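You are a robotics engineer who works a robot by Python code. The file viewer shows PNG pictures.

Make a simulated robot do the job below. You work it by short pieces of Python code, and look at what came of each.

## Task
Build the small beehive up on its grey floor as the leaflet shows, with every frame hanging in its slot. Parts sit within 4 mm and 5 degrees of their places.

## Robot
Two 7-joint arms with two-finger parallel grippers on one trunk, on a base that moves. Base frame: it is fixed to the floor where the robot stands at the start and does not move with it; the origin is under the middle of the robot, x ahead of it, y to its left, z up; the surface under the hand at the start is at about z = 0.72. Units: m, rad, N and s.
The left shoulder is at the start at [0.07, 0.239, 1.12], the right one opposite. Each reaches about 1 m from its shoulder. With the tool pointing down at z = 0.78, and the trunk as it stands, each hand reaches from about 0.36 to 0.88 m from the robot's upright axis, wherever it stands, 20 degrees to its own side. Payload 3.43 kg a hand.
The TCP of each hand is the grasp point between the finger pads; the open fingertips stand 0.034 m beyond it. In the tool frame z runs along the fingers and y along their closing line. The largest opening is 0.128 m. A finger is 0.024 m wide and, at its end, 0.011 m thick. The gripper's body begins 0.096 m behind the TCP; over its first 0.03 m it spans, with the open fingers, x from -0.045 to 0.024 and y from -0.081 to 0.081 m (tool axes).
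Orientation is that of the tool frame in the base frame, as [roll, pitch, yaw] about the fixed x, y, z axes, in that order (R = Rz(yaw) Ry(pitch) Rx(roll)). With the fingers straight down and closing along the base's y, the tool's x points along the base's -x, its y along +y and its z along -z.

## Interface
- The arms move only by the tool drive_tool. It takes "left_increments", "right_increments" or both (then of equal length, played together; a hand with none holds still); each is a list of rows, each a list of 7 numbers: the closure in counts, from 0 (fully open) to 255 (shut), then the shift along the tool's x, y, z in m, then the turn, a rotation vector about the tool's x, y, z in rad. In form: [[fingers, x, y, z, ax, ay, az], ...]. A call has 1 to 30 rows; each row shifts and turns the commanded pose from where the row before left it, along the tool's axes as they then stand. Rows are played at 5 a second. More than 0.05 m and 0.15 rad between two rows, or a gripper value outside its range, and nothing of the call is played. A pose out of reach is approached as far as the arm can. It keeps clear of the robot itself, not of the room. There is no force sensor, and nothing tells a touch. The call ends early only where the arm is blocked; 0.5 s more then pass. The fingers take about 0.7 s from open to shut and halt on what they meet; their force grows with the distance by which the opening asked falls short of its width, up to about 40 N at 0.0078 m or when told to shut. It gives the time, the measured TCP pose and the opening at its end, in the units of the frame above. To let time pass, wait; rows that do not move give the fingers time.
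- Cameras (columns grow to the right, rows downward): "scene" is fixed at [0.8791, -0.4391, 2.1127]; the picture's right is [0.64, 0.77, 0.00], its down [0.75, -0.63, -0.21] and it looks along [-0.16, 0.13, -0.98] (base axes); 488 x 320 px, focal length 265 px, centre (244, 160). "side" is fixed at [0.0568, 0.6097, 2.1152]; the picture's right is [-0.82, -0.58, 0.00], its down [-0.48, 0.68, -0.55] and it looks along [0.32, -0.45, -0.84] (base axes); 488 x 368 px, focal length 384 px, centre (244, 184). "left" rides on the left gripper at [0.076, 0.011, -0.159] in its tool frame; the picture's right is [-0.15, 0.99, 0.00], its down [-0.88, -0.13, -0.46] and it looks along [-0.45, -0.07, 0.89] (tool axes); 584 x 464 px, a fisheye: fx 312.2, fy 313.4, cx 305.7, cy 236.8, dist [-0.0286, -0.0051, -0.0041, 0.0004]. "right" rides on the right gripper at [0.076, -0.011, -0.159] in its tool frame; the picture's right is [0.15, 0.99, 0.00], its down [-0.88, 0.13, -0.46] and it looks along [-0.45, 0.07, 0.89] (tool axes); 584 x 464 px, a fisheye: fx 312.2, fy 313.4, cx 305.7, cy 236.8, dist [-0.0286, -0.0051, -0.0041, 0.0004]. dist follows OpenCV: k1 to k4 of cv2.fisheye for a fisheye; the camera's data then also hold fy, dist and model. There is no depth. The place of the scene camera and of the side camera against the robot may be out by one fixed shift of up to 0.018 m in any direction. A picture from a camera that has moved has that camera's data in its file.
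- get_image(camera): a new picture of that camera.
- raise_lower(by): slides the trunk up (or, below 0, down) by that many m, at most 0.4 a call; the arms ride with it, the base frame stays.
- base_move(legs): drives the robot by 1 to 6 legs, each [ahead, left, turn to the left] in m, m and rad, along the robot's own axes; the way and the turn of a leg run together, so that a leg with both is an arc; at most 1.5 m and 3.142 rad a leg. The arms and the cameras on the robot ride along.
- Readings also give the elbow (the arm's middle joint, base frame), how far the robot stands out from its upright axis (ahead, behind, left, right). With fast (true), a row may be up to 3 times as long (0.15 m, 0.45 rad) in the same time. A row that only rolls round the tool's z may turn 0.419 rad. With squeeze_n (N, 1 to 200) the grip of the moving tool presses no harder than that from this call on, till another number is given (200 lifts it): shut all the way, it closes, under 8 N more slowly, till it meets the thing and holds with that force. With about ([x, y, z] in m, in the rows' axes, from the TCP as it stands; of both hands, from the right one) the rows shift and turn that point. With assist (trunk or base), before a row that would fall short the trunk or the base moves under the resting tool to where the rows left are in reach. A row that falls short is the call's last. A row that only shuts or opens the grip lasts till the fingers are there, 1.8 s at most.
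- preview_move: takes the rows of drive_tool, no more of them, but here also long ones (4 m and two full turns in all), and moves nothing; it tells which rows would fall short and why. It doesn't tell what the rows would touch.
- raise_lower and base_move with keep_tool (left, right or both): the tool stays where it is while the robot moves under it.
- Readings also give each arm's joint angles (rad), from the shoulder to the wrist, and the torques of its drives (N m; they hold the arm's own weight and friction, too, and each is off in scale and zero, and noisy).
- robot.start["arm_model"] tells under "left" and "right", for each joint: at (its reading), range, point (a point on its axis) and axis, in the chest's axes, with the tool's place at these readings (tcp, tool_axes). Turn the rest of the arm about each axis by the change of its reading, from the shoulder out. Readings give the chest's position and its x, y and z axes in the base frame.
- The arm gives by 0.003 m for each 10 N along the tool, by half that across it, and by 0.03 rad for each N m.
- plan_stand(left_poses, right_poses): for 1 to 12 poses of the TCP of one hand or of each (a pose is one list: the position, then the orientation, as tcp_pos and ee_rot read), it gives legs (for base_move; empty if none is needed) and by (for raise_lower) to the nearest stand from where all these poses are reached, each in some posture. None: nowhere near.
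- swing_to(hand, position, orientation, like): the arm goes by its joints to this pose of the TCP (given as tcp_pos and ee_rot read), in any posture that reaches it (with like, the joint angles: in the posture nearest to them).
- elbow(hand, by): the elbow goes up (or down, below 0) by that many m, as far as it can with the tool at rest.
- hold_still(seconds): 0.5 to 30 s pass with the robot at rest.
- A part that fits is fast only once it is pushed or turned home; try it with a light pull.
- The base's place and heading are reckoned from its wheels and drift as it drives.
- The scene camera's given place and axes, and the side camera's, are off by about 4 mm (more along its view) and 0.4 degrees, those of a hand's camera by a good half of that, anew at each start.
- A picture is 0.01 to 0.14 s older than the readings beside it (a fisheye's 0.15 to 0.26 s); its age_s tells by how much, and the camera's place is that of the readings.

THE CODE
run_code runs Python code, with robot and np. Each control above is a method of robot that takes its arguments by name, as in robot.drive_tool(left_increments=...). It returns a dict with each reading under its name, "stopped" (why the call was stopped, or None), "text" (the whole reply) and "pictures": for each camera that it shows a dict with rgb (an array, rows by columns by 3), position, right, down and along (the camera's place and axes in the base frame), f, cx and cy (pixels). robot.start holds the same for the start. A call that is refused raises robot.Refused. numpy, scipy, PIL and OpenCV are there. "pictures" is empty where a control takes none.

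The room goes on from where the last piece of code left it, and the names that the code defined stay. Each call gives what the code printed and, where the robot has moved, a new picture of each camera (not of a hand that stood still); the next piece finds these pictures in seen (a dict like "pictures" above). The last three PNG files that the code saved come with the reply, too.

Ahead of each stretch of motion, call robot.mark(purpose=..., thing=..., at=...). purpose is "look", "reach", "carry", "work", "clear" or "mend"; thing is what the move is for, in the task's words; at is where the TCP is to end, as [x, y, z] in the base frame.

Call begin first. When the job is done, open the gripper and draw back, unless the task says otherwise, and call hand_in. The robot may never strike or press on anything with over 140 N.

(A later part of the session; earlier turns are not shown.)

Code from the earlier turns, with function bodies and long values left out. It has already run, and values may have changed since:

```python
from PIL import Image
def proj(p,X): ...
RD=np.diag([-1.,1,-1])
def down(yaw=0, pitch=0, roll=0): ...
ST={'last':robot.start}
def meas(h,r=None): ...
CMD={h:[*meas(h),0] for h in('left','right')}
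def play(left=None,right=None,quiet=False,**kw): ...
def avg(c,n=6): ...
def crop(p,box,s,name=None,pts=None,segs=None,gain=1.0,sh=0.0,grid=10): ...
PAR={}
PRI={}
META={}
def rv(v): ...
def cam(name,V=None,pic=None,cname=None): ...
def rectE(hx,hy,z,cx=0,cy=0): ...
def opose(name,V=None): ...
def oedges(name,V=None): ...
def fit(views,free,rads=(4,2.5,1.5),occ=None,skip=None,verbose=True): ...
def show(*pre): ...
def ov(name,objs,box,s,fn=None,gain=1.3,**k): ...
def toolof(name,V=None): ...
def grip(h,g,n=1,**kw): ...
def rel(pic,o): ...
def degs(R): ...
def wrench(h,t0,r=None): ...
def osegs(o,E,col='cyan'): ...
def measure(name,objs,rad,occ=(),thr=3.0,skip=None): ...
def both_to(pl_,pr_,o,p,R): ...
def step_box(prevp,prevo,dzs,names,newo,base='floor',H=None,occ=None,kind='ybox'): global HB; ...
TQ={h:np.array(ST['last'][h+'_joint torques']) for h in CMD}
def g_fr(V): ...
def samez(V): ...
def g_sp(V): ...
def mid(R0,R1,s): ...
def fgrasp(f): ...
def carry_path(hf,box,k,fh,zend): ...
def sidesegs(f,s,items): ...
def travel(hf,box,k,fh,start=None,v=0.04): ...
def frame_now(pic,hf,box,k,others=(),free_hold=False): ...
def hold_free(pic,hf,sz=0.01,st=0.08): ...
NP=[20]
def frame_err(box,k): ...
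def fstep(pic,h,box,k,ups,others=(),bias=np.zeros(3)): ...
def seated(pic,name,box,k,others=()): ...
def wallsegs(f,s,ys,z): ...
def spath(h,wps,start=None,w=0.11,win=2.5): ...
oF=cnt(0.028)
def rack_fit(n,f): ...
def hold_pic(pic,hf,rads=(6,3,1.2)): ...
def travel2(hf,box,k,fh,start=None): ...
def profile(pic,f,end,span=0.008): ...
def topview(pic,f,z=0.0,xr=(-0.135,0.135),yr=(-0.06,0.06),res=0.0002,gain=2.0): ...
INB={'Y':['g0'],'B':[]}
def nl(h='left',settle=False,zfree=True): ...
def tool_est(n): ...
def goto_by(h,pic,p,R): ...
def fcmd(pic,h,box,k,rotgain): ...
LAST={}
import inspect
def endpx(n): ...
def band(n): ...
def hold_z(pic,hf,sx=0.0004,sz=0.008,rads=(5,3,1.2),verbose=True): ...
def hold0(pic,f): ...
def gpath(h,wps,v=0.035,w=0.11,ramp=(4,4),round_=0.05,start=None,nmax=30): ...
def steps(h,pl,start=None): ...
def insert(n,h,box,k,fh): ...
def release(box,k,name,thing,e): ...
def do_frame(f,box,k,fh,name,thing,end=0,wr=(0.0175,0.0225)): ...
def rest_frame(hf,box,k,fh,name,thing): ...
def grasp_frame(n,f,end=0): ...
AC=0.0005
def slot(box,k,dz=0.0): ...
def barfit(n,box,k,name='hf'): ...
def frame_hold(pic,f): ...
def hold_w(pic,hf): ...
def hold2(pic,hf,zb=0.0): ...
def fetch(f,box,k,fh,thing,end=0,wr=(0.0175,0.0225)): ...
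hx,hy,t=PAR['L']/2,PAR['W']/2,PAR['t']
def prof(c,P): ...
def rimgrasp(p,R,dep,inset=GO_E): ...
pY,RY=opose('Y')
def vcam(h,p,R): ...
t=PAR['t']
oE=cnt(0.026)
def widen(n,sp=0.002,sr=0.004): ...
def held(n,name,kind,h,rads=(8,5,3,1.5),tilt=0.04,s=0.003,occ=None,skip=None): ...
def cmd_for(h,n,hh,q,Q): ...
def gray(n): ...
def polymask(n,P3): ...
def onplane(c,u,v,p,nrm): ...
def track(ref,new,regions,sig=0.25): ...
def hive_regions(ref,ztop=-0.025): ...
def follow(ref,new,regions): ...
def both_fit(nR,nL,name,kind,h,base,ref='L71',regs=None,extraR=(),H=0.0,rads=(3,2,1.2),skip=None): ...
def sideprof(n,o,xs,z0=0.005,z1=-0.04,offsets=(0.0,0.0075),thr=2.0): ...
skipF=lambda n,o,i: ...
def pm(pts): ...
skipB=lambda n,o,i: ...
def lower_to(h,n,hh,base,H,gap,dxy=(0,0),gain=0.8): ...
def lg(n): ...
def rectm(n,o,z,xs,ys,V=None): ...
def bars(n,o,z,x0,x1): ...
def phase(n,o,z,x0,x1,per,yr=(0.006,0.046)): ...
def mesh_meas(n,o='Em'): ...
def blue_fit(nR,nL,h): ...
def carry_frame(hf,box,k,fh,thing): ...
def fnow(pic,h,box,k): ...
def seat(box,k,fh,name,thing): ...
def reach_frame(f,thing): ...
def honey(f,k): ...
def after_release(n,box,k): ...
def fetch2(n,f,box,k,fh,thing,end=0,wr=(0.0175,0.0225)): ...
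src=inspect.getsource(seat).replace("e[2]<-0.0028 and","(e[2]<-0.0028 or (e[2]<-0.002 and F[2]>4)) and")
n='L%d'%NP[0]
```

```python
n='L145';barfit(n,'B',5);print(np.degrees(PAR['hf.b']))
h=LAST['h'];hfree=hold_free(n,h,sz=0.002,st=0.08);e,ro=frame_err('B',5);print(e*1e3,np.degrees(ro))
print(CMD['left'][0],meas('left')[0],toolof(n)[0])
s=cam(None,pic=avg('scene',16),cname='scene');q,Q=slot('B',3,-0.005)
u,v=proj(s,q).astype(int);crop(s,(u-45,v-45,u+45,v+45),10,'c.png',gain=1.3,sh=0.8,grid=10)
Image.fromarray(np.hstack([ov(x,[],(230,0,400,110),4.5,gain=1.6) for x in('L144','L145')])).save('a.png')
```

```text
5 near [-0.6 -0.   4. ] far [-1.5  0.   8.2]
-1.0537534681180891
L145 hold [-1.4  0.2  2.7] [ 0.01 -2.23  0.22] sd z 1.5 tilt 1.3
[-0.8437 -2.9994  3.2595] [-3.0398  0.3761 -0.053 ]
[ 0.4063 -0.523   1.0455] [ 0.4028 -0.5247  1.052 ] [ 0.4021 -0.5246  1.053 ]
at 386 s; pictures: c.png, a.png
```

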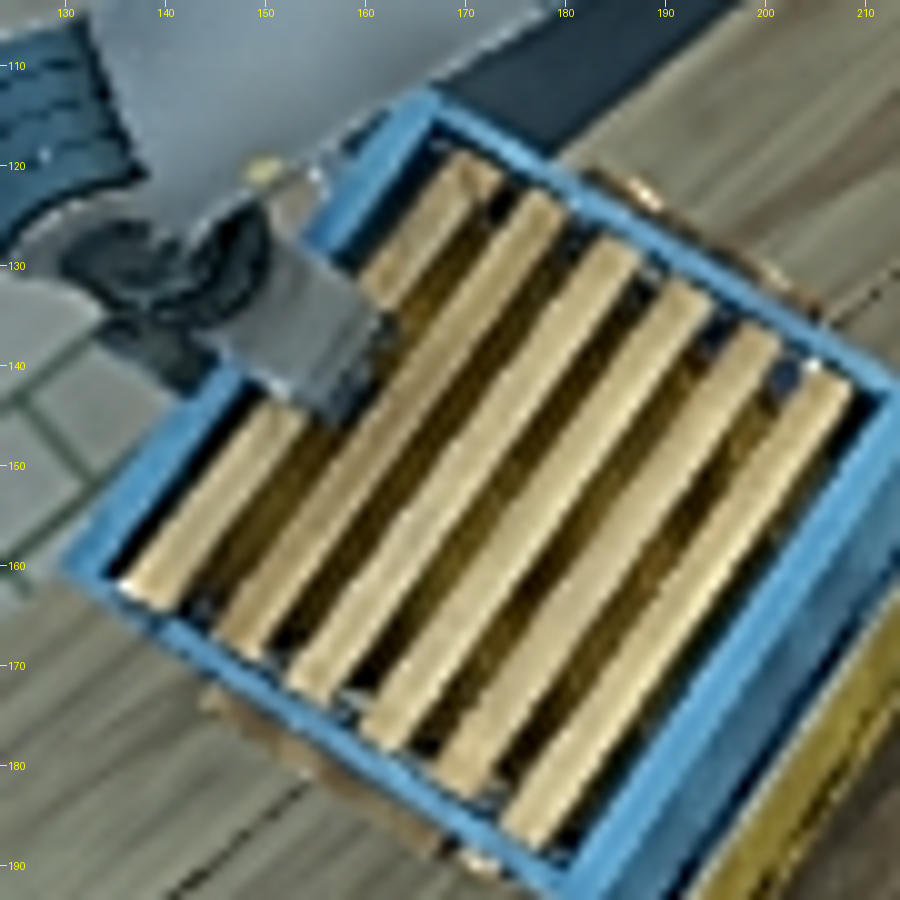

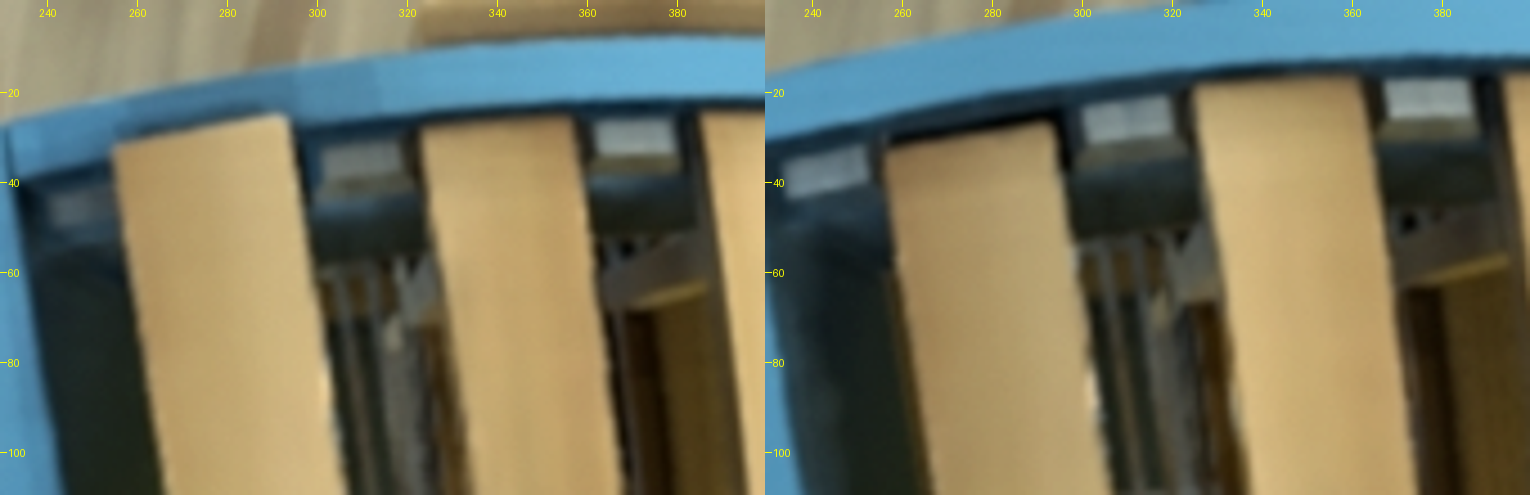

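```python
Rb=opose('B')[1];p0,R0,_=CMD['left'];q,Q=slot('B',5)
robot.mark(purpose='mend',thing='honey frame',at=(q+[0,0,-0.001]).tolist())
sh=Rb@[0.0007,0.0015,0]
r=play(left=[(p0+[0,0,0.004],R0,255),(p0+[0,0,0.008]+0.3*sh,R0,255),(p0+[0,0,0.0085]+sh,R0,255)],quiet=True)
n=nl(settle=True);print(wrench('left',TQ['left']))
hT=(np.array([h[0][0],0.0002,0.003]),rv([0,np.radians(-2.6),0.002])@RD);print(degs(hT[1]@RD.T))
e,ro=fnow(n,hT,'B',5)
Image.fromarray(np.hstack([ov(x,[],(230,0,400,110),4.5,gain=1.6) for x in('L145',n)])).save('a.png')
```

```text
[-0.95 -1.26 -0.93  0.25 -0.23  0.06]
[ 0.   -2.6   0.11]
L146 off (across,along,up) [0.7 1.8 2.8] rot [-2.5   0.35  0.11] pic [-0.8 -1.8 -0.5 -0.1  5.1  0. ]
at 387 s; pictures: scene, left, side, a.png
```

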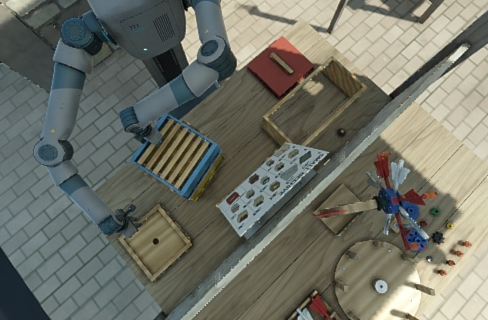

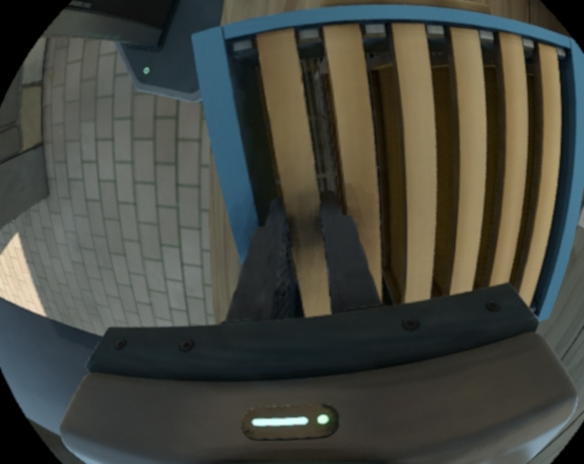

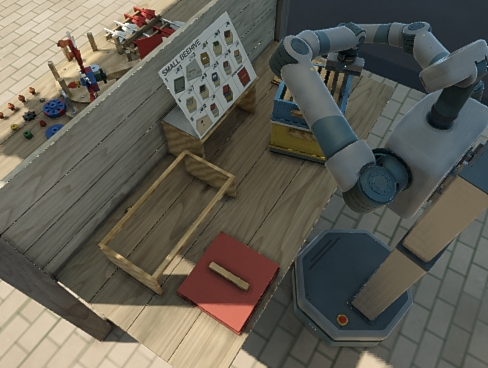

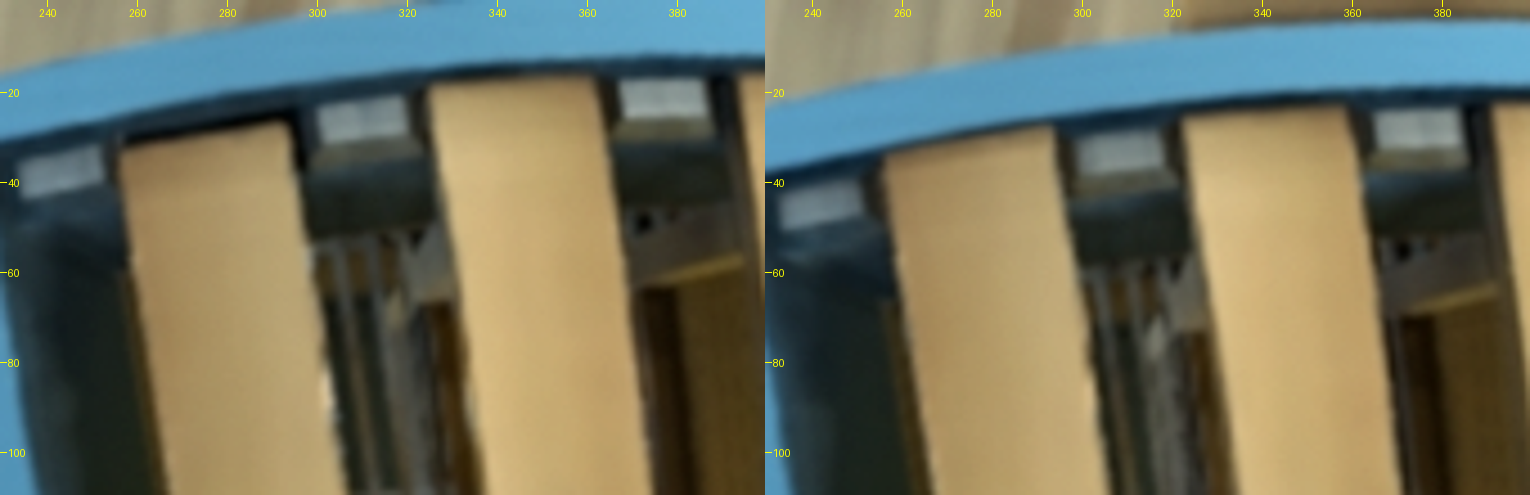

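```python
p0,R0,_=CMD['left'];sh=Rb@[-0.0002,-0.0004,0]
TQ['left']=np.array(ST['last']['left_joint torques'])
r=play(left=[(p0+s_*sh-[0,0,0.0078*s_],rv(Rb[:,0]*np.radians(2.3*s_))@R0,255) for s_ in(0.35,0.7,1)],quiet=True)
n=nl(settle=True);F=wrench('left',TQ['left']);print(F)
e,ro=fnow(n,hT,'B',5);barfit(n,'B',5)
ims=[ov(n,[],(150,0,450,330),2.3,gain=1.4)]
if e[2]<-0.002 and F[2]<14:
    n=release('B',5,'h5','honey frame',e);ims.append(after_release(n,'B',5))
Image.fromarray(np.hstack(ims)).save('a.png')
```

```text
[-0.4   3.25  2.44 -1.02 -0.39  0.08]
L147 off (across,along,up) [-0.6  1.  -3.8] rot [0.06 0.33 0.01] pic [-1.1 -0.7 -0.1 -0.6  4.1  3. ]
5 near [-0.5  0.   0.9] far [-0.8  0.   0.6]
5 near [-0.5  0.   3. ] far [-0.9  0.   4.9]
at 391 s; pictures: scene, left, side, a.png
```

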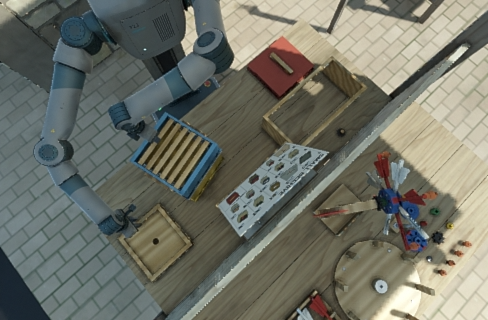

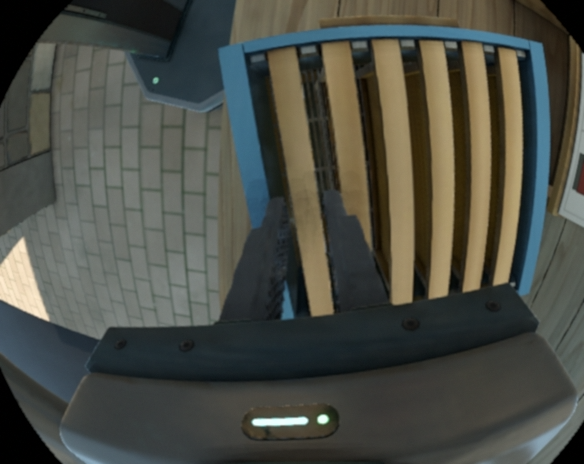

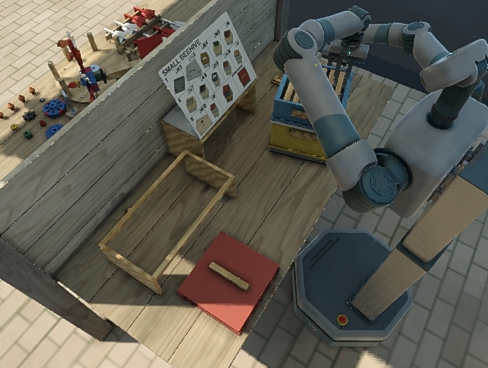

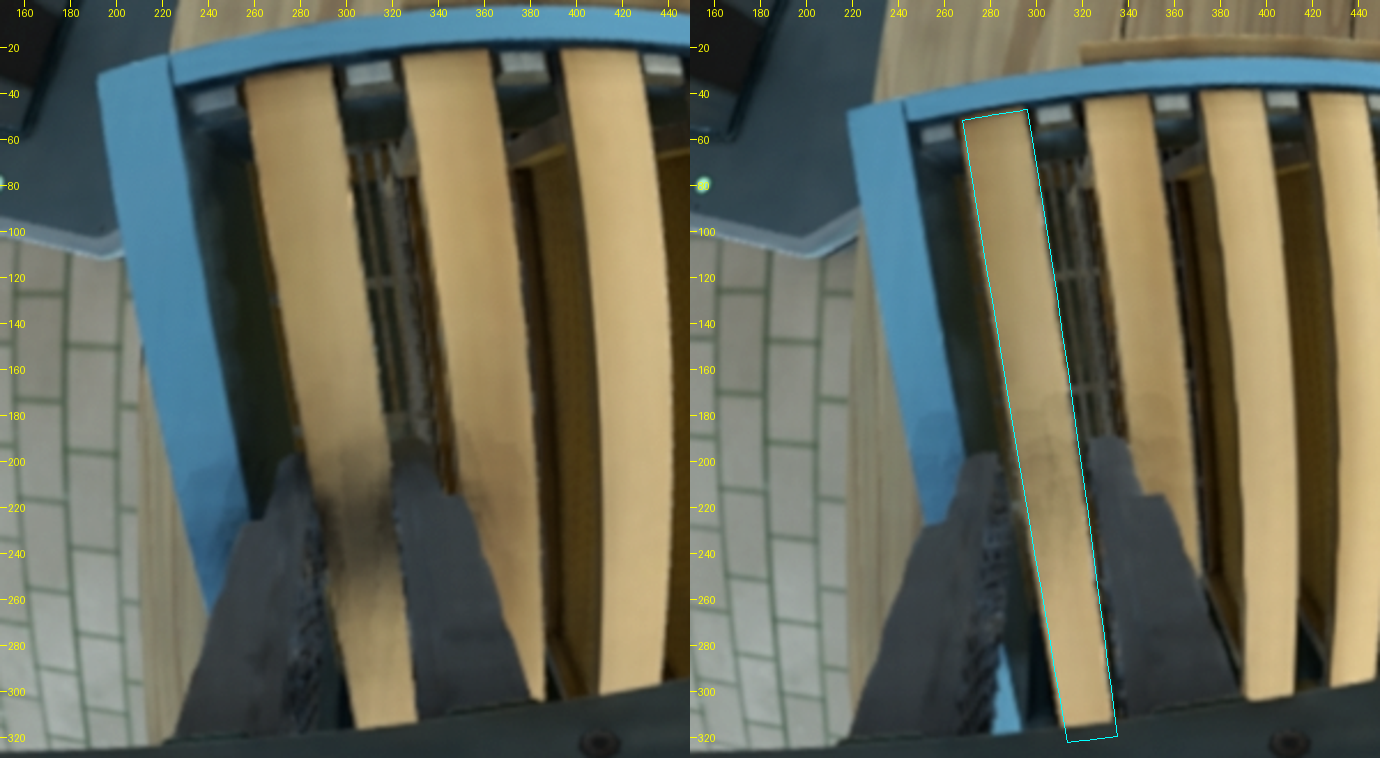

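```python
nR=nl('right');META[nR].pop('stale',None);PRI[f'pic.{nR}.2']=(0,0.0007)
fit({nR:['C0']},['C0.'],rads=(5,3,1.5));show('C0.')
pC,RC=opose('C0');c=cam(nR)
xs=np.linspace(-0.11,0.11,880);zz=np.arange(0.006,-0.024,-0.00025)
A=prof(c,np.array([[pC+RC@[x,-hy+t,z] for x in xs] for z in zz]));ys=np.linspace(-0.1,0.1,880);B_=prof(c,np.array([[pC+RC@[hx-t,y,z] for y in ys] for z in zz]))
im=np.clip(np.vstack([A,B_])*1.6,0,255).astype(np.uint8)
for j in range(2):
    for z in(0,-0.01,-0.02): im[j*len(zz)+int(round((0.006-z)/0.00025)),::6]=(255,0,0)
Image.fromarray(im).resize((1320,360)).save('a.png')
print([(round(z*1e3),round(A[i,500:800].mean()),round(B_[i,100:700].mean())) for i,z in enumerate(zz) if i%4==0])
ov(nR,['C0'],(420,185,480,245),12,'b.png',gain=1.6)
n='L%d'%(NP[0]-1)
s=cam(None,pic=avg('scene',16),cname='scene');q,Q=slot('B',3,-0.005)
u,v=proj(s,q).astype(int);crop(s,(u-45,v-45,u+45,v+45),10,'c.png',gain=1.3,sh=0.8,grid=10)
```

```text
{'R149/C0': (429, 0.1)}
C0.x=681.9(0.1) C0.y=-851.3(0.1) C0.z=744.4(0.2) C0.c=2.60(0.05)
[(6, 82, 92), (5, 94, 92), (4, 100, 91), (3, 101, 90), (2, 97, 86), (1, 86, 78), (0, 72, 66), (-1, 56, 53), (-2, 42, 44), (-3, 32, 38), (-4, 28, 35), (-5, 27, 33), (-6, 26, 32), (-7, 25, 31), (-8, 26, 34), (-9, 29, 40), (-10, 34, 49), (-11, 40, 57), (-12, 46, 63), (-13, 51, 68), (-14, 56, 72), (-15, 61, 76), (-16, 65, 80), (-17, 68, 83), (-18, 71, 87), (-19, 73, 90), (-20, 74, 93), (-21, 75, 95), (-22, 77, 96), (-23, 78, 96)]
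at 391 s; pictures: a.png, b.png, c.png
```

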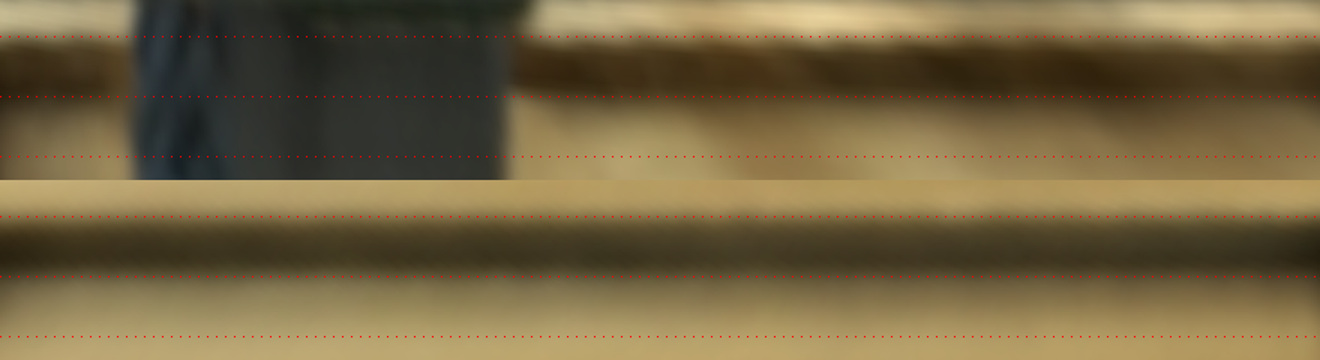

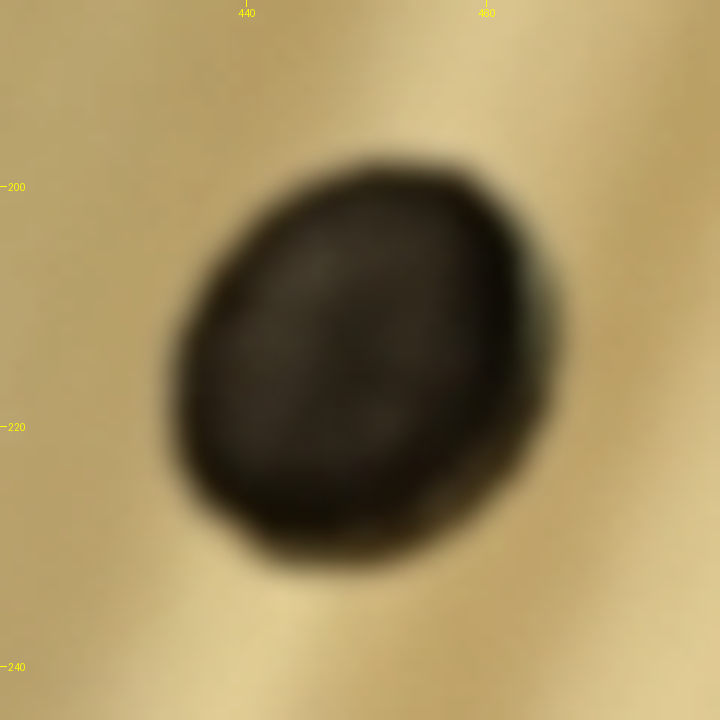

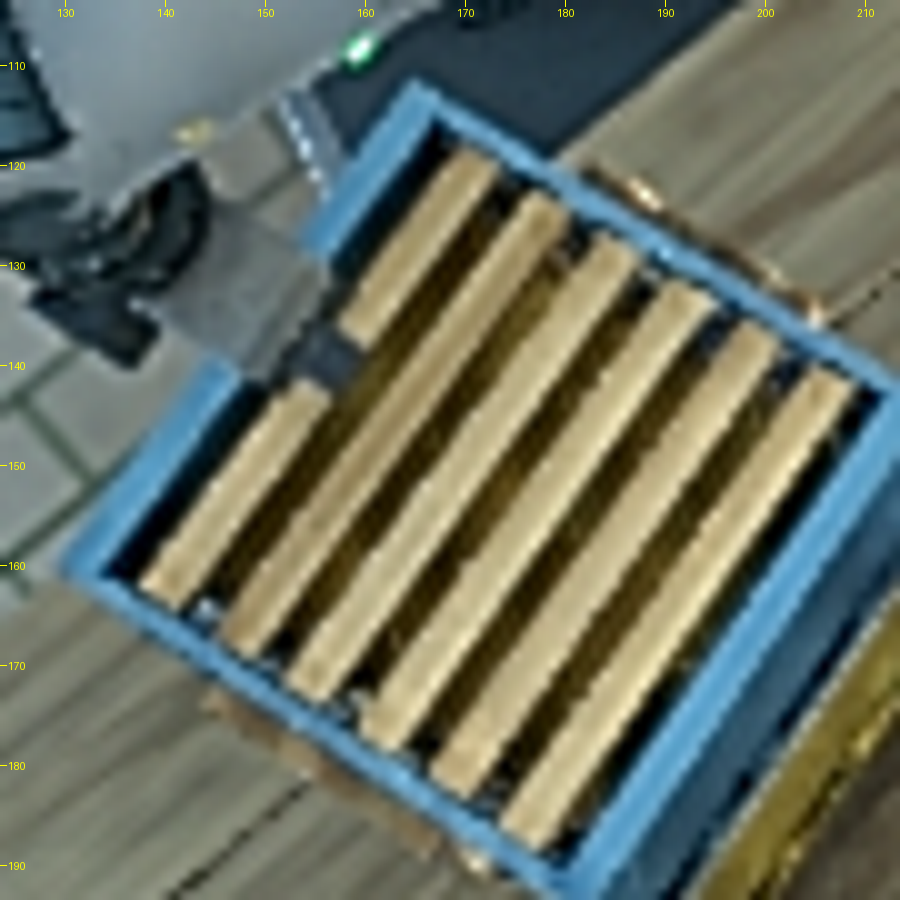

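```python
gp,gR=rimgrasp(pC,RC,0.0095,t/2)
cp_,cR=goto_by('right',nR,gp,gR);cR=mid(CMD['right'][1],cR,0.8);print((cp_-CMD['right'][0])*1e3)
pL,RL,gL=CMD['left']
pl=gpath('left',[(pL+[0.03,0.07,0.035],mid(RL,down(-30),0.2),oF),([0.585,-0.19,1.175],down(-30),oF)],v=0.045,ramp=(3,3))
pr=gpath('right',[(cp_+[0,0,0.018],cR,oE),(cp_+[0,0,0.0005],cR,oE)],v=0.004,ramp=(3,4),round_=0.004);print(len(pl),len(pr))
robot.mark(purpose='reach',thing='crown board',at=gp.tolist())
TQ['right']=np.array(ST['last']['right_joint torques']);z0=(meas('right')[0]-CMD['right'][0])
r=play(left=pl,right=pr,quiet=True)
nR=nl('right',settle=True);widen(nR);nL=nl('left');widen(nL);nLref=nL
print('F',wrench('right',TQ['right']),'err',((meas('right')[0]-CMD['right'][0]-z0)*1e3).round(1))
fit({nR:['C0']},['pic.'],rads=(6,4,2,1.2));show(f'pic.{nR}.')
p,R=toolof(nR);print('tool-grasp',((p-gp)@RC*1e3).round(1),degs(R@gR.T))
fit({nL:['B']},['pic.'],rads=(6,4,2,1.2),occ={nL:INB['B']},skip=lambda n,o,i:i>=8);show(f'pic.{nL}.')
for k in range(6): barfit(nL,'B',k)
sg=[]
for j in range(6): sg+=osegs('B',rectE(0.010,0.115,-0.005,(2.5-j)*0.036+AC,0),'cyan')
crop(cam(nL),(10,120,240,350),5,'b.png',segs=sg,gain=1.4,grid=20);ov(nR,['C0'],(200,0,584,340),3,'a.png',gain=1.3)
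```

```text
[ -0.1207   0.3125 -30.6042]
12 12
F [ 2.4   0.73 -0.72 -0.25  0.59 -0.06] err [ 0.1  0.8 -0.9]
{'R150/C0': (312, 0.1)}
pic.R150.0=-0.7(0.5) pic.R150.1=1.8(0.6) pic.R150.2=0.0(0.7) pic.R150.3=-0.00(0.16) pic.R150.4=-0.08(0.15) pic.R150.5=0.07(0.05)
tool-grasp [0.1 0.4 0.5] [-0.06 -0.02 -0.01]
{'L151/B': (317, 0.14)}
pic.L151.0=-0.7(1.0) pic.L151.1=-0.8(0.4) pic.L151.2=0.0(1.1) pic.L151.3=0.16(0.10) pic.L151.4=0.13(0.13) pic.L151.5=0.08(0.10)
0 near [ 1.8 -0.   8.1] far [ 1.1 -0.   7. ]
1 near [ 0.3 -0.   0.4] far [0.1 0.  1.1]
2 near [ 0.3 -0.   1. ] far [0.8 0.  2.2]
3 near [ 0.2 -0.   1.2] far [0.8 0.  1.7]
4 near [-0.  -0.   0.9] far [0.8 0.  1.4]
5 near [ 0.  -0.   2.8] far [-0.1 -0.   2.9]
at 394 s; pictures: scene, right, left, side, b.png, a.png
```

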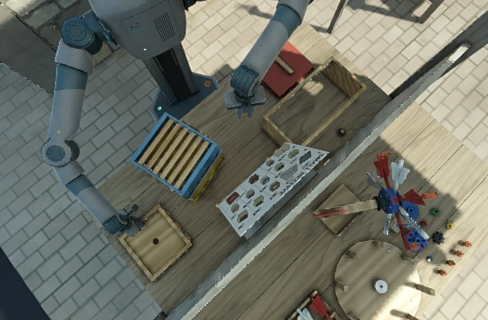

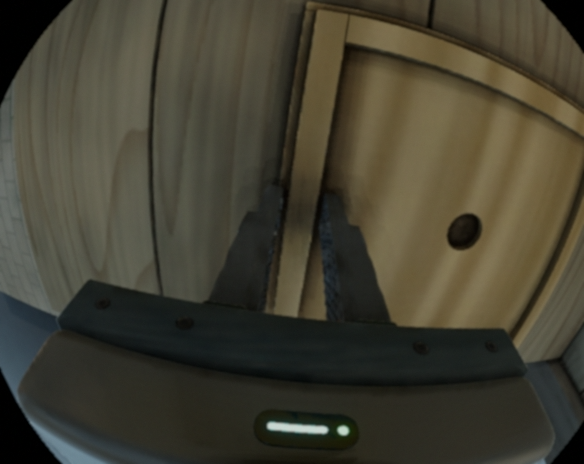

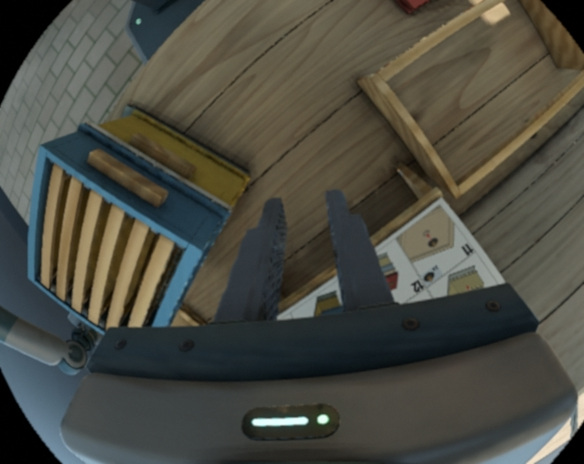

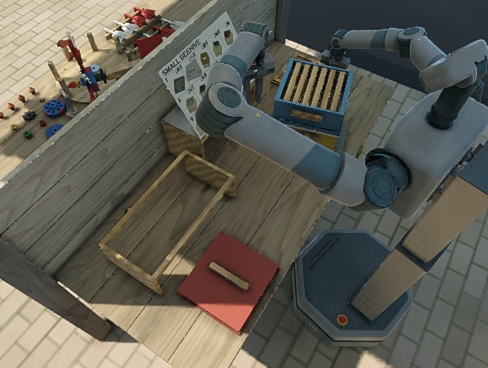

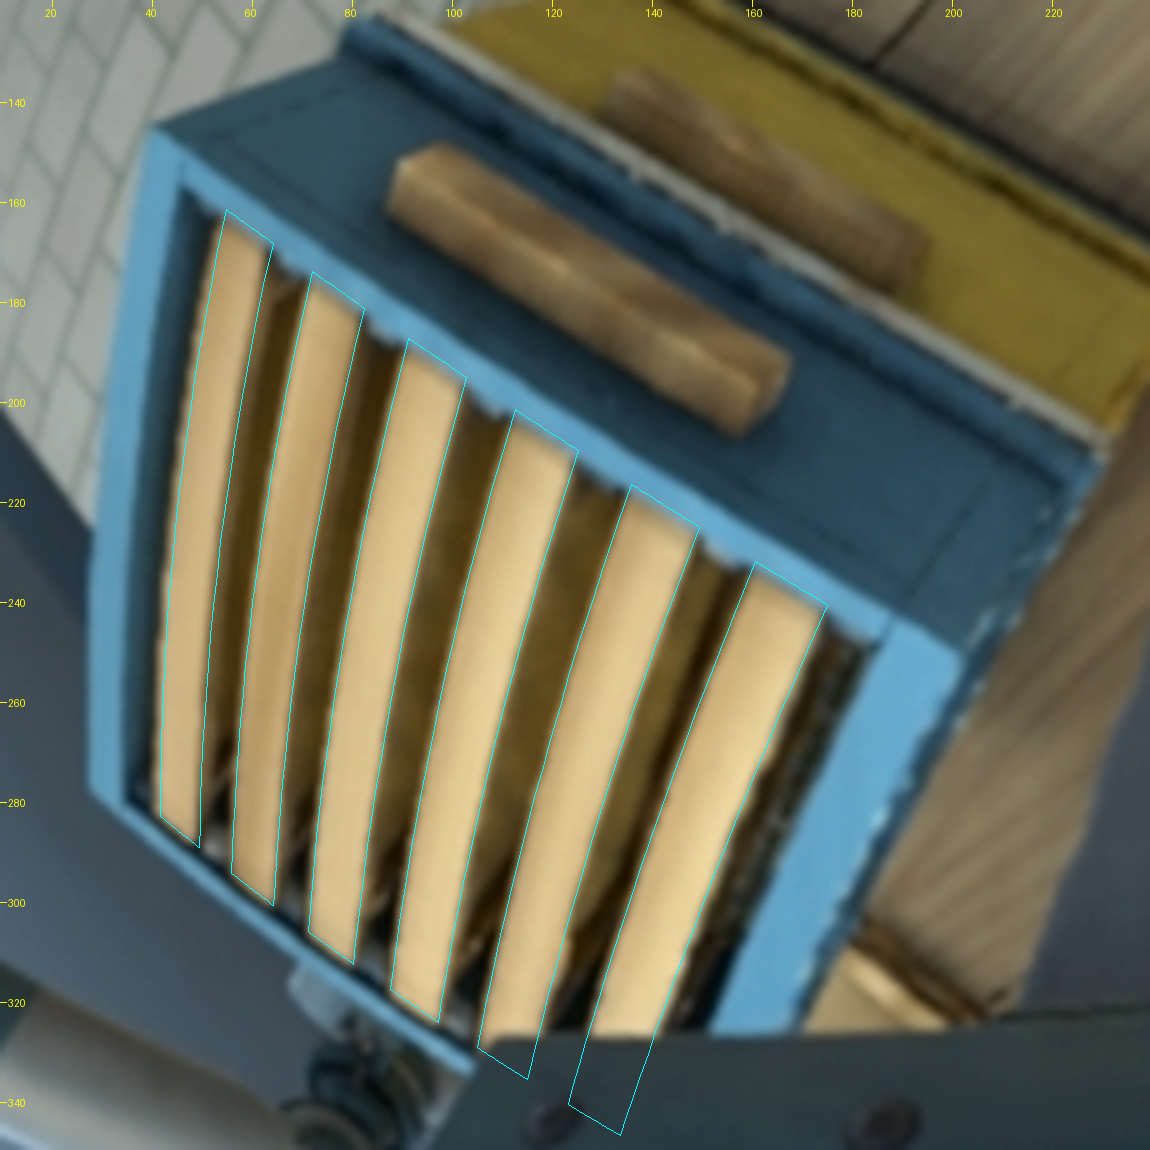

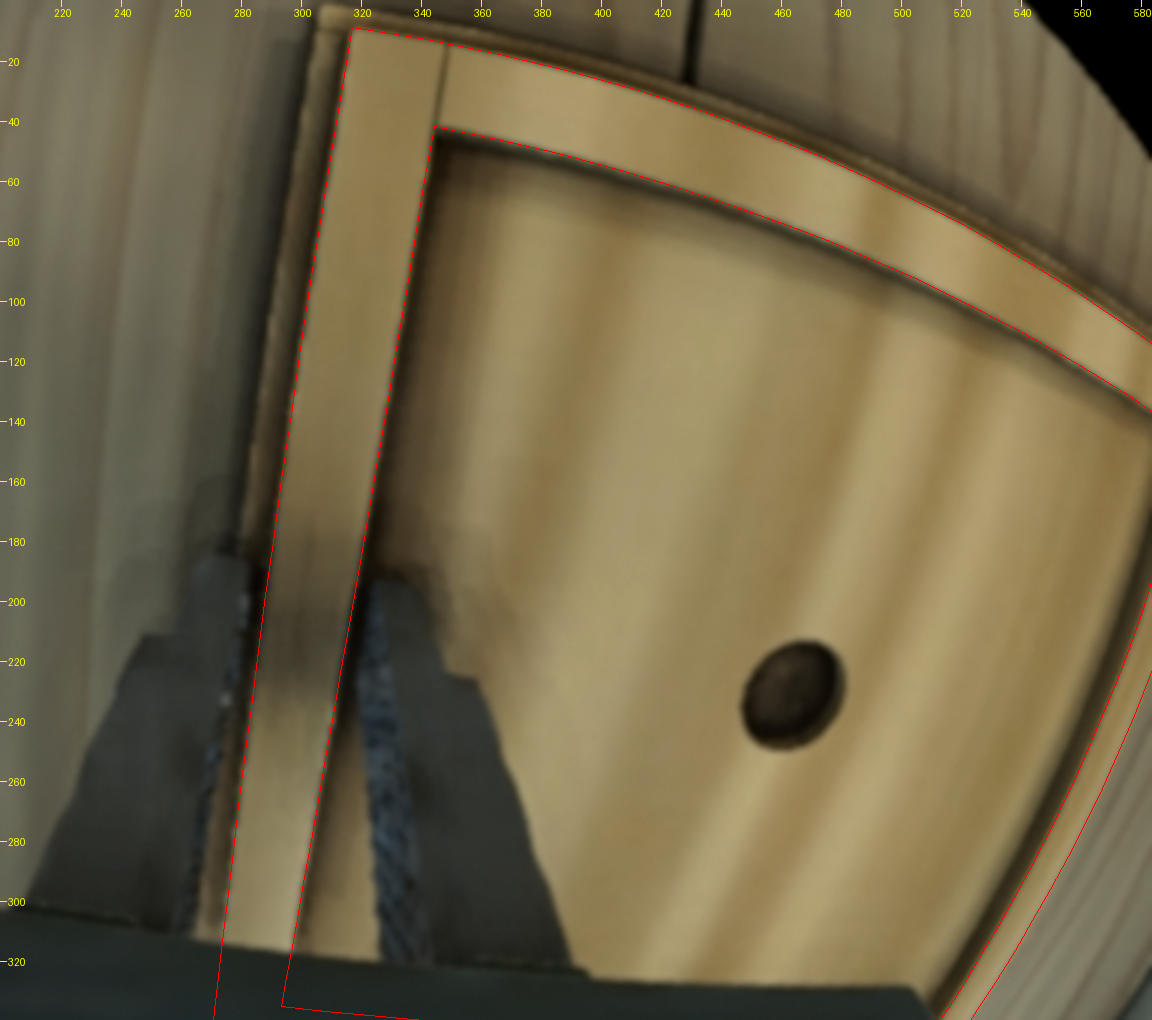

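```python
p0,R0,_=CMD['right'];p1=p0+[0,0,-0.0013]
r=play(right=[(p1,R0,oE)],quiet=True);print('F',wrench('right',TQ['right']))
r=grip('right',255,quiet=True);print('width',r['right_grip_width'],'F',wrench('right',TQ['right']))
nR=nl('right');widen(nR)
fit({nR:['C0']},['pic.'],rads=(4,2,1.2));hC=rel(nR,'C0');print(hC[0]);nC0=nR
pB,RB=opose('B')
if 0.016<r['right_grip_width']<0.019 and hC[0][2]<0.0258:
    robot.mark(purpose='carry',thing='crown board',at=rimgrasp(pB+[0,0,0.018],RB,0.0095,t/2)[0].tolist())
    TQ['right']=np.array(ST['last']['right_joint torques']);p0,R0,_=CMD['right']
    r=play(right=gpath('right',[(p0+[0,0,0.02],rv(-RC[:,1]*np.radians(0.3))@R0,255)],v=0.006,ramp=(3,3)),quiet=True)
    print('width',r['right_grip_width'],wrench('right',TQ['right']))
    nR=nl('right',settle=True);hC1=held(nR,'hC','ring',hC)
    ov(nR,['hC'],(200,0,584,340),3,'a.png',gain=1.3)
```

```text
F [ 1.43  0.66 -0.15 -0.27  0.44 -0.07]
width 0.0175 F [ 1.09  0.4  -0.88 -0.29  0.28 -0.08]
{'R152/C0': (283, 0.09)}
[-0.0001  0.125   0.0238]
width 0.0175 [-0.05 -0.14 -2.54  0.24  0.32  0.04]
{'R153/hC': (286, 0.1)}
R153 in hand [ -0.2 125.   24.1] turned [-0.13  0.4  -0.02] world [ 0.6827 -0.8537  0.7649] [-0.02  0.   -0.  ] 2.5
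at 398 s; pictures: scene, right, side, a.png
```

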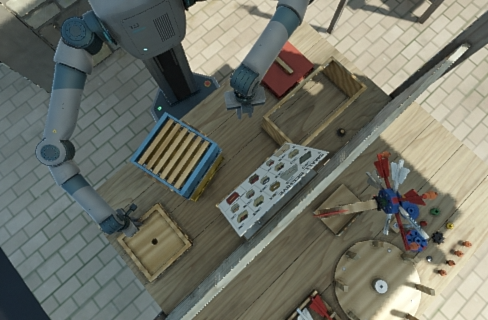

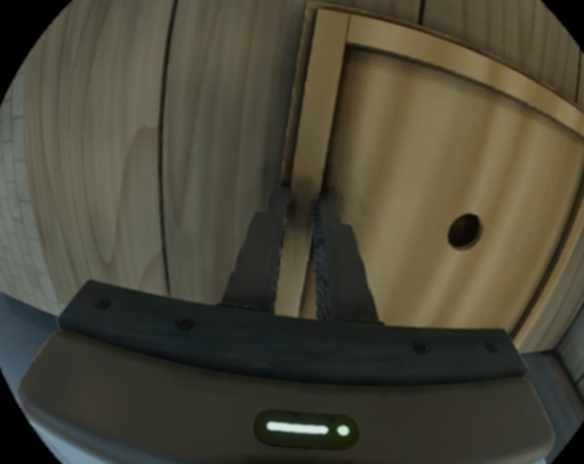

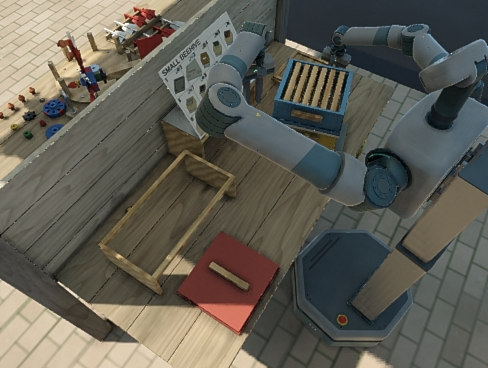

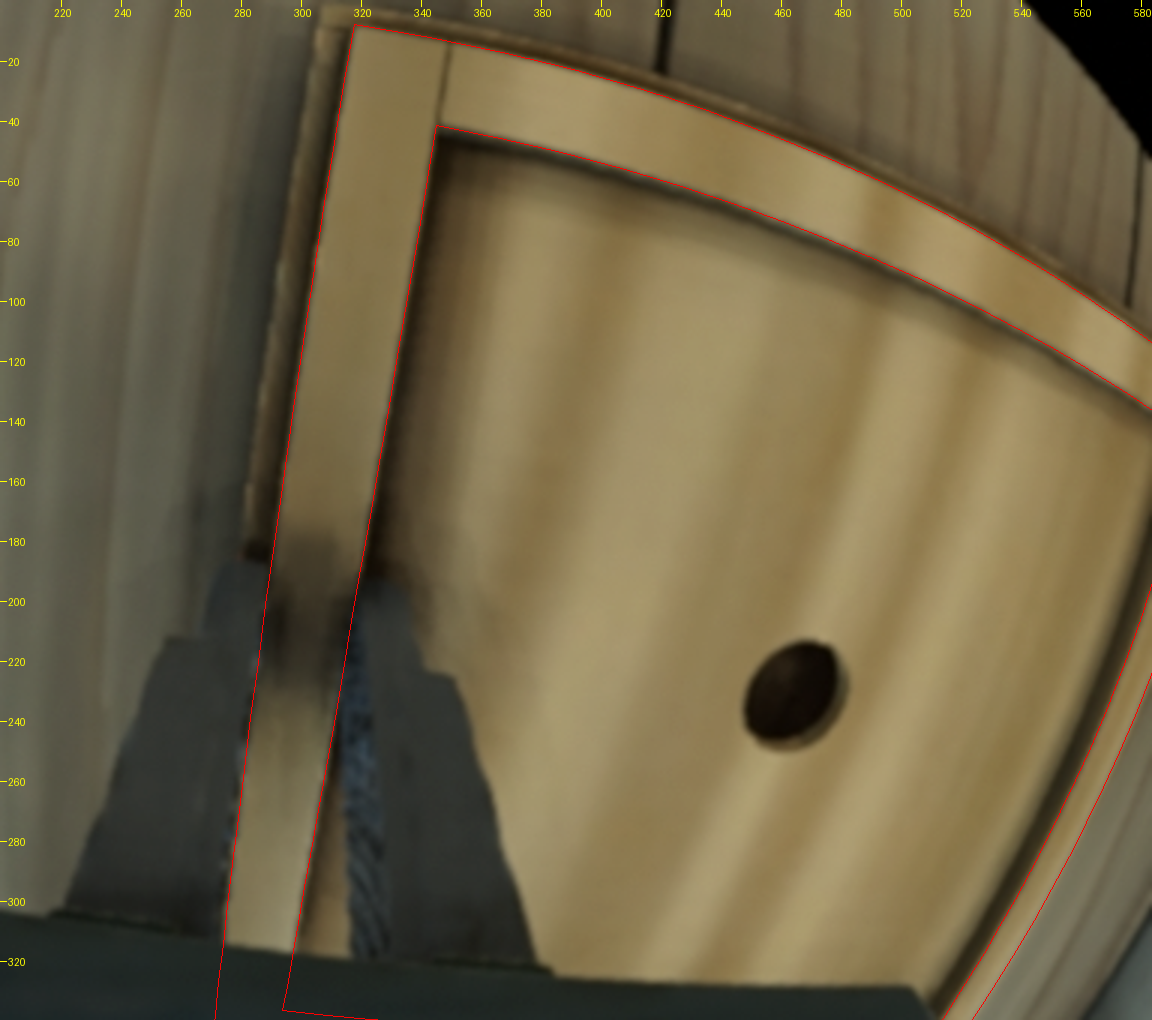

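```python
p0,R0,_=CMD['right']
cp_,cR=cmd_for('right',nR,hC1,pB+[0,0,0.044],RB)
w=[(np.r_[p0[:2]+[-0.005,0.005],cp_[2]+0.016],R0,255),(cp_+[0,0,0.014],cR,255),(cp_,cR,255)]
pl=gpath('right',w,v=0.024,ramp=(5,6),round_=0.065);print(steps('right',pl))
r=play(right=pl,quiet=True);print('width',r['right_grip_width'],r['stopped'])
nR=nl('right',settle=True);nL=nl('left');hC2=held(nR,'hC','ring',hC1)
def regions2(ref):
    wall=polymask(ref,[pY+RY@v for v in([-hx,hy,0.08],[hx,hy,0.08],[hx,hy,-0.17],[-hx,hy,-0.17])])
    tab=pm([[190,60],[250,10],[380,10],[350,80],[380,170],[260,170],[190,110]])
    return [(wall,pY+RY@[0,hy+0.003,0],RY[:,1]),(tab,np.array([0,0,0.72]),np.array([0,0,1.]))]
REG2=regions2(nLref)
hC2=both_fit(nR,nL,'hC','ring',hC2,'B',ref=nLref,regs=REG2,H=0.025,extraR=['floor'],skip=skipF)
sideprof(nL,'hC',np.linspace(0.0,0.11,50))
ov(nR,['hC','floor'],(200,0,584,340),2.8,'a.png',gain=1.3);ov(nL,['hC'],(0,100,260,360),4,'b.png',gain=1.3)
```

```text
(30, np.float64(0.0296), np.float64(0.021))
width 0.0003 None
{'R154/hC': (184, 0.41)}
R154 in hand [  5.3 123.7  38.3] turned [-7.55 -5.75 -0.57] world [ 0.4852 -0.4903  1.0764] [-7.29 -5.68 -0.  ] 17.43
track 92 rms px 0.43 [ 0.1 -0.7  0.8  1.3  1.  -1.7]
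{'R154/hC': (183, 0.35), 'R154/floor': (65, 0.11), 'L155/hC': (124, 0.47)}
pic.R154.0=4.3(0.5) pic.R154.1=-0.4(1.0) pic.R154.2=3.7(1.2) pic.R154.3=-0.01(0.13) pic.R154.4=0.40(0.07) pic.R154.5=-0.05(0.13)
hC.x=488.4(0.2) hC.y=-490.4(0.7) hC.z=1074.9(0.8) hC.a=-6.23(0.24) hC.b=-5.72(0.21) hC.c=17.58(0.14)
hC top [ 2.   4.7 27.9] bottom [4.5 2.  3.2] rot [-6.24 -5.71 -0.2 ]
L155 0.0 [(np.float64(-0.5), 8), (np.float64(-16.0), 10)]
L155 0.0075 [(np.float64(-2.0), 10), (np.float64(-33.5), 3), (np.float64(-35.0), 3)]
at 405 s; pictures: scene, right, side, a.png, b.png
```

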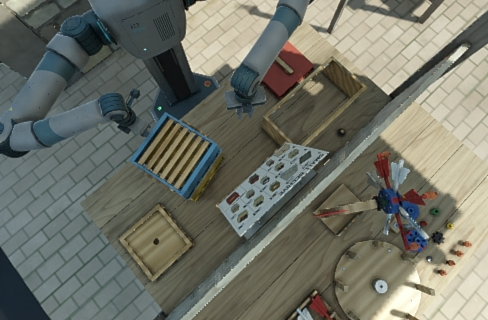

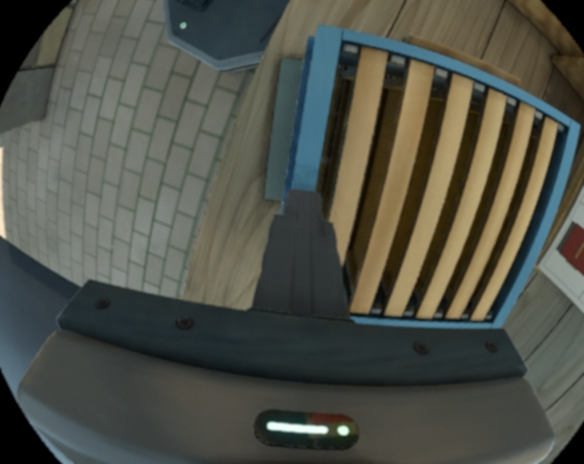

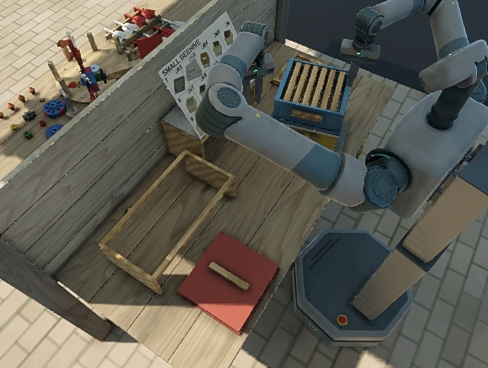

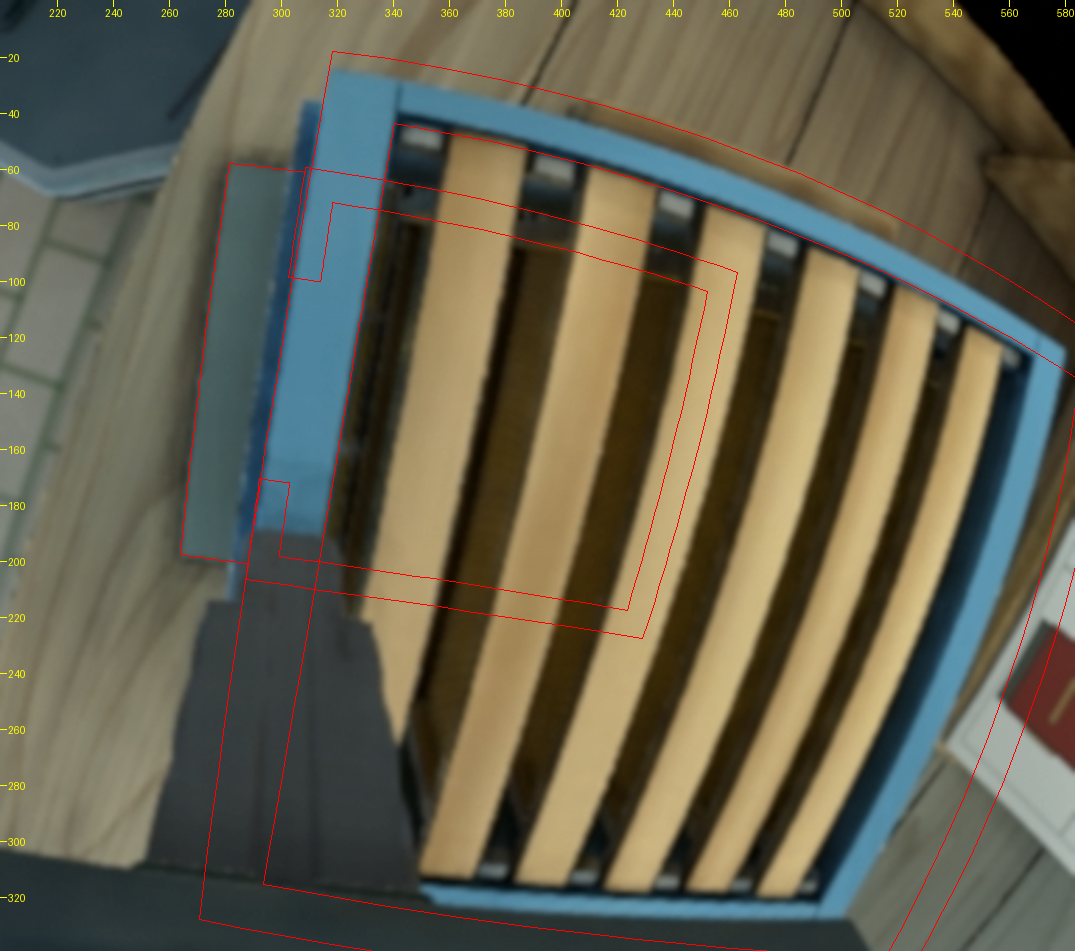

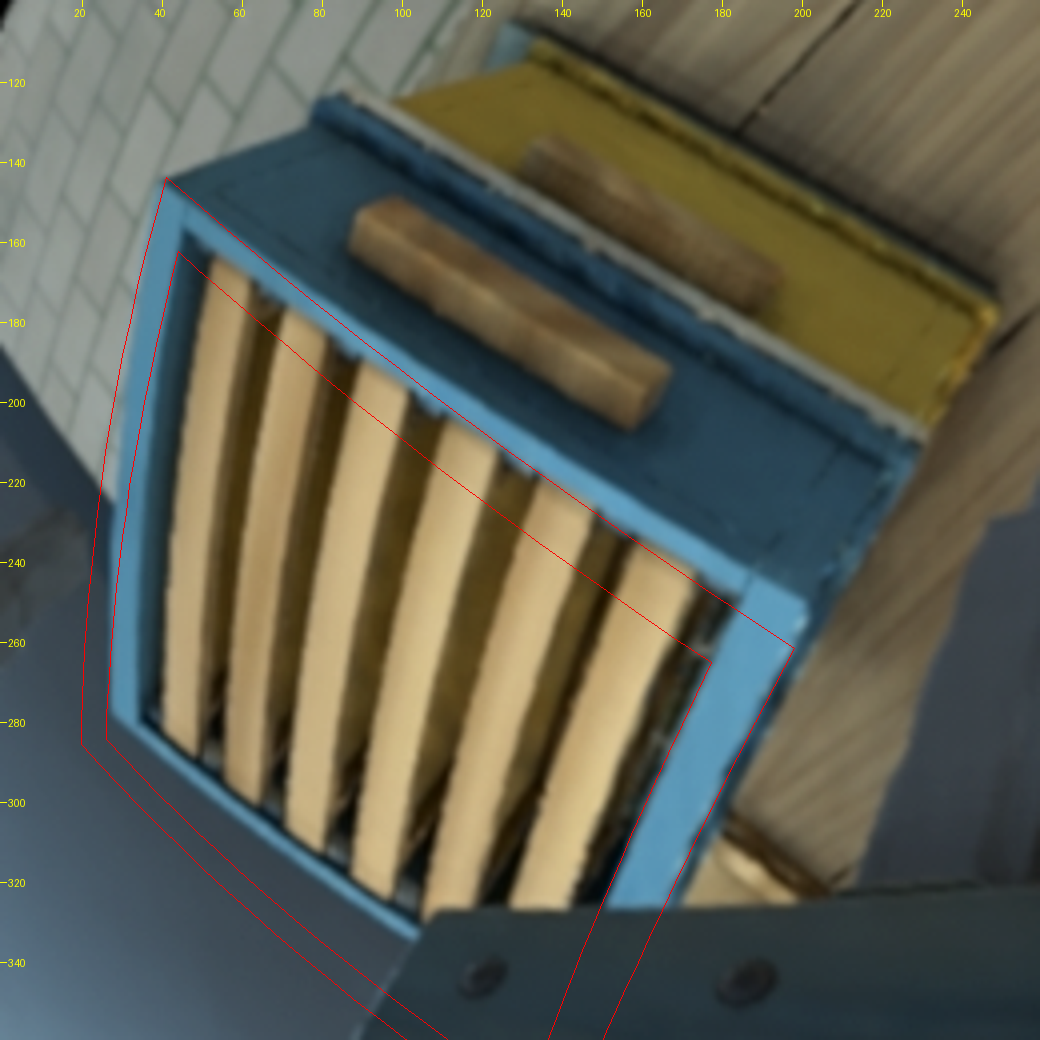

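```python
s=cam(None,pic=avg('scene',24),cname='scene');u,v=proj(s,pC).astype(int)
crop(s,(u-50,v-50,u+50,v+50),10,'a.png',segs=list(oedges('C0')),gain=1.3,sh=0.8,grid=10)
d=cam(None,pic=avg('side',24),cname='side');u,v=proj(d,pC).astype(int);crop(d,(u-50,v-40,u+50,v+50),10,'b.png',segs=list(oedges('C0')),gain=1.3,sh=0.8,grid=10)
Image.fromarray(np.hstack([ov(x,[],(160,290,220,335),10,gain=1.6) for x in('L151','L155')])).save('c.png')
print(ST['last']['text'])
```

```text
t: 405.2
left_tcp_pos: [0.5835, -0.1911, 1.1742]
left_ee_rot: [-3.137, -0.006, 2.614]
left_grip_width: 0.0277
left_joint angles: [2.087, 0.538, -1.922, 1.759, 1.995, -1.429, 0.763]
left_joint torques: [22.58, -3.04, 10.59, -2.82, 0.2, 0.28, -0.32]
left_elbow: [0.4592, 0.125, 1.4452]
right_tcp_pos: [0.3683, -0.5337, 1.1146]
right_ee_rot: [3.137, -0.003, 1.885]
right_grip_width: 0.0003
right_joint angles: [1.775, 0.916, -1.534, 2.33, 1.792, -1.623, 2.501]
right_joint torques: [16.55, -1.32, 7.11, -1.07, -0.19, -0.06, 0.08]
right_elbow: [0.2248, -0.8398, 1.3279]
trunk travel left (down, up): [-0.746, 0.194]
robot x, y, heading: [-0.0219, -0.228, -0.177]
stands out: [0.642, 0.299, 0.511, 0.63]
chest position: [-0.0157, -0.2307, 1.2661]
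chest axes: [[0.9842, -0.1771, -0.004], [0.1771, 0.9842, 0.0005], [0.0038, -0.0012, 1.0]]
at 405 s; pictures: a.png, b.png, c.png
```

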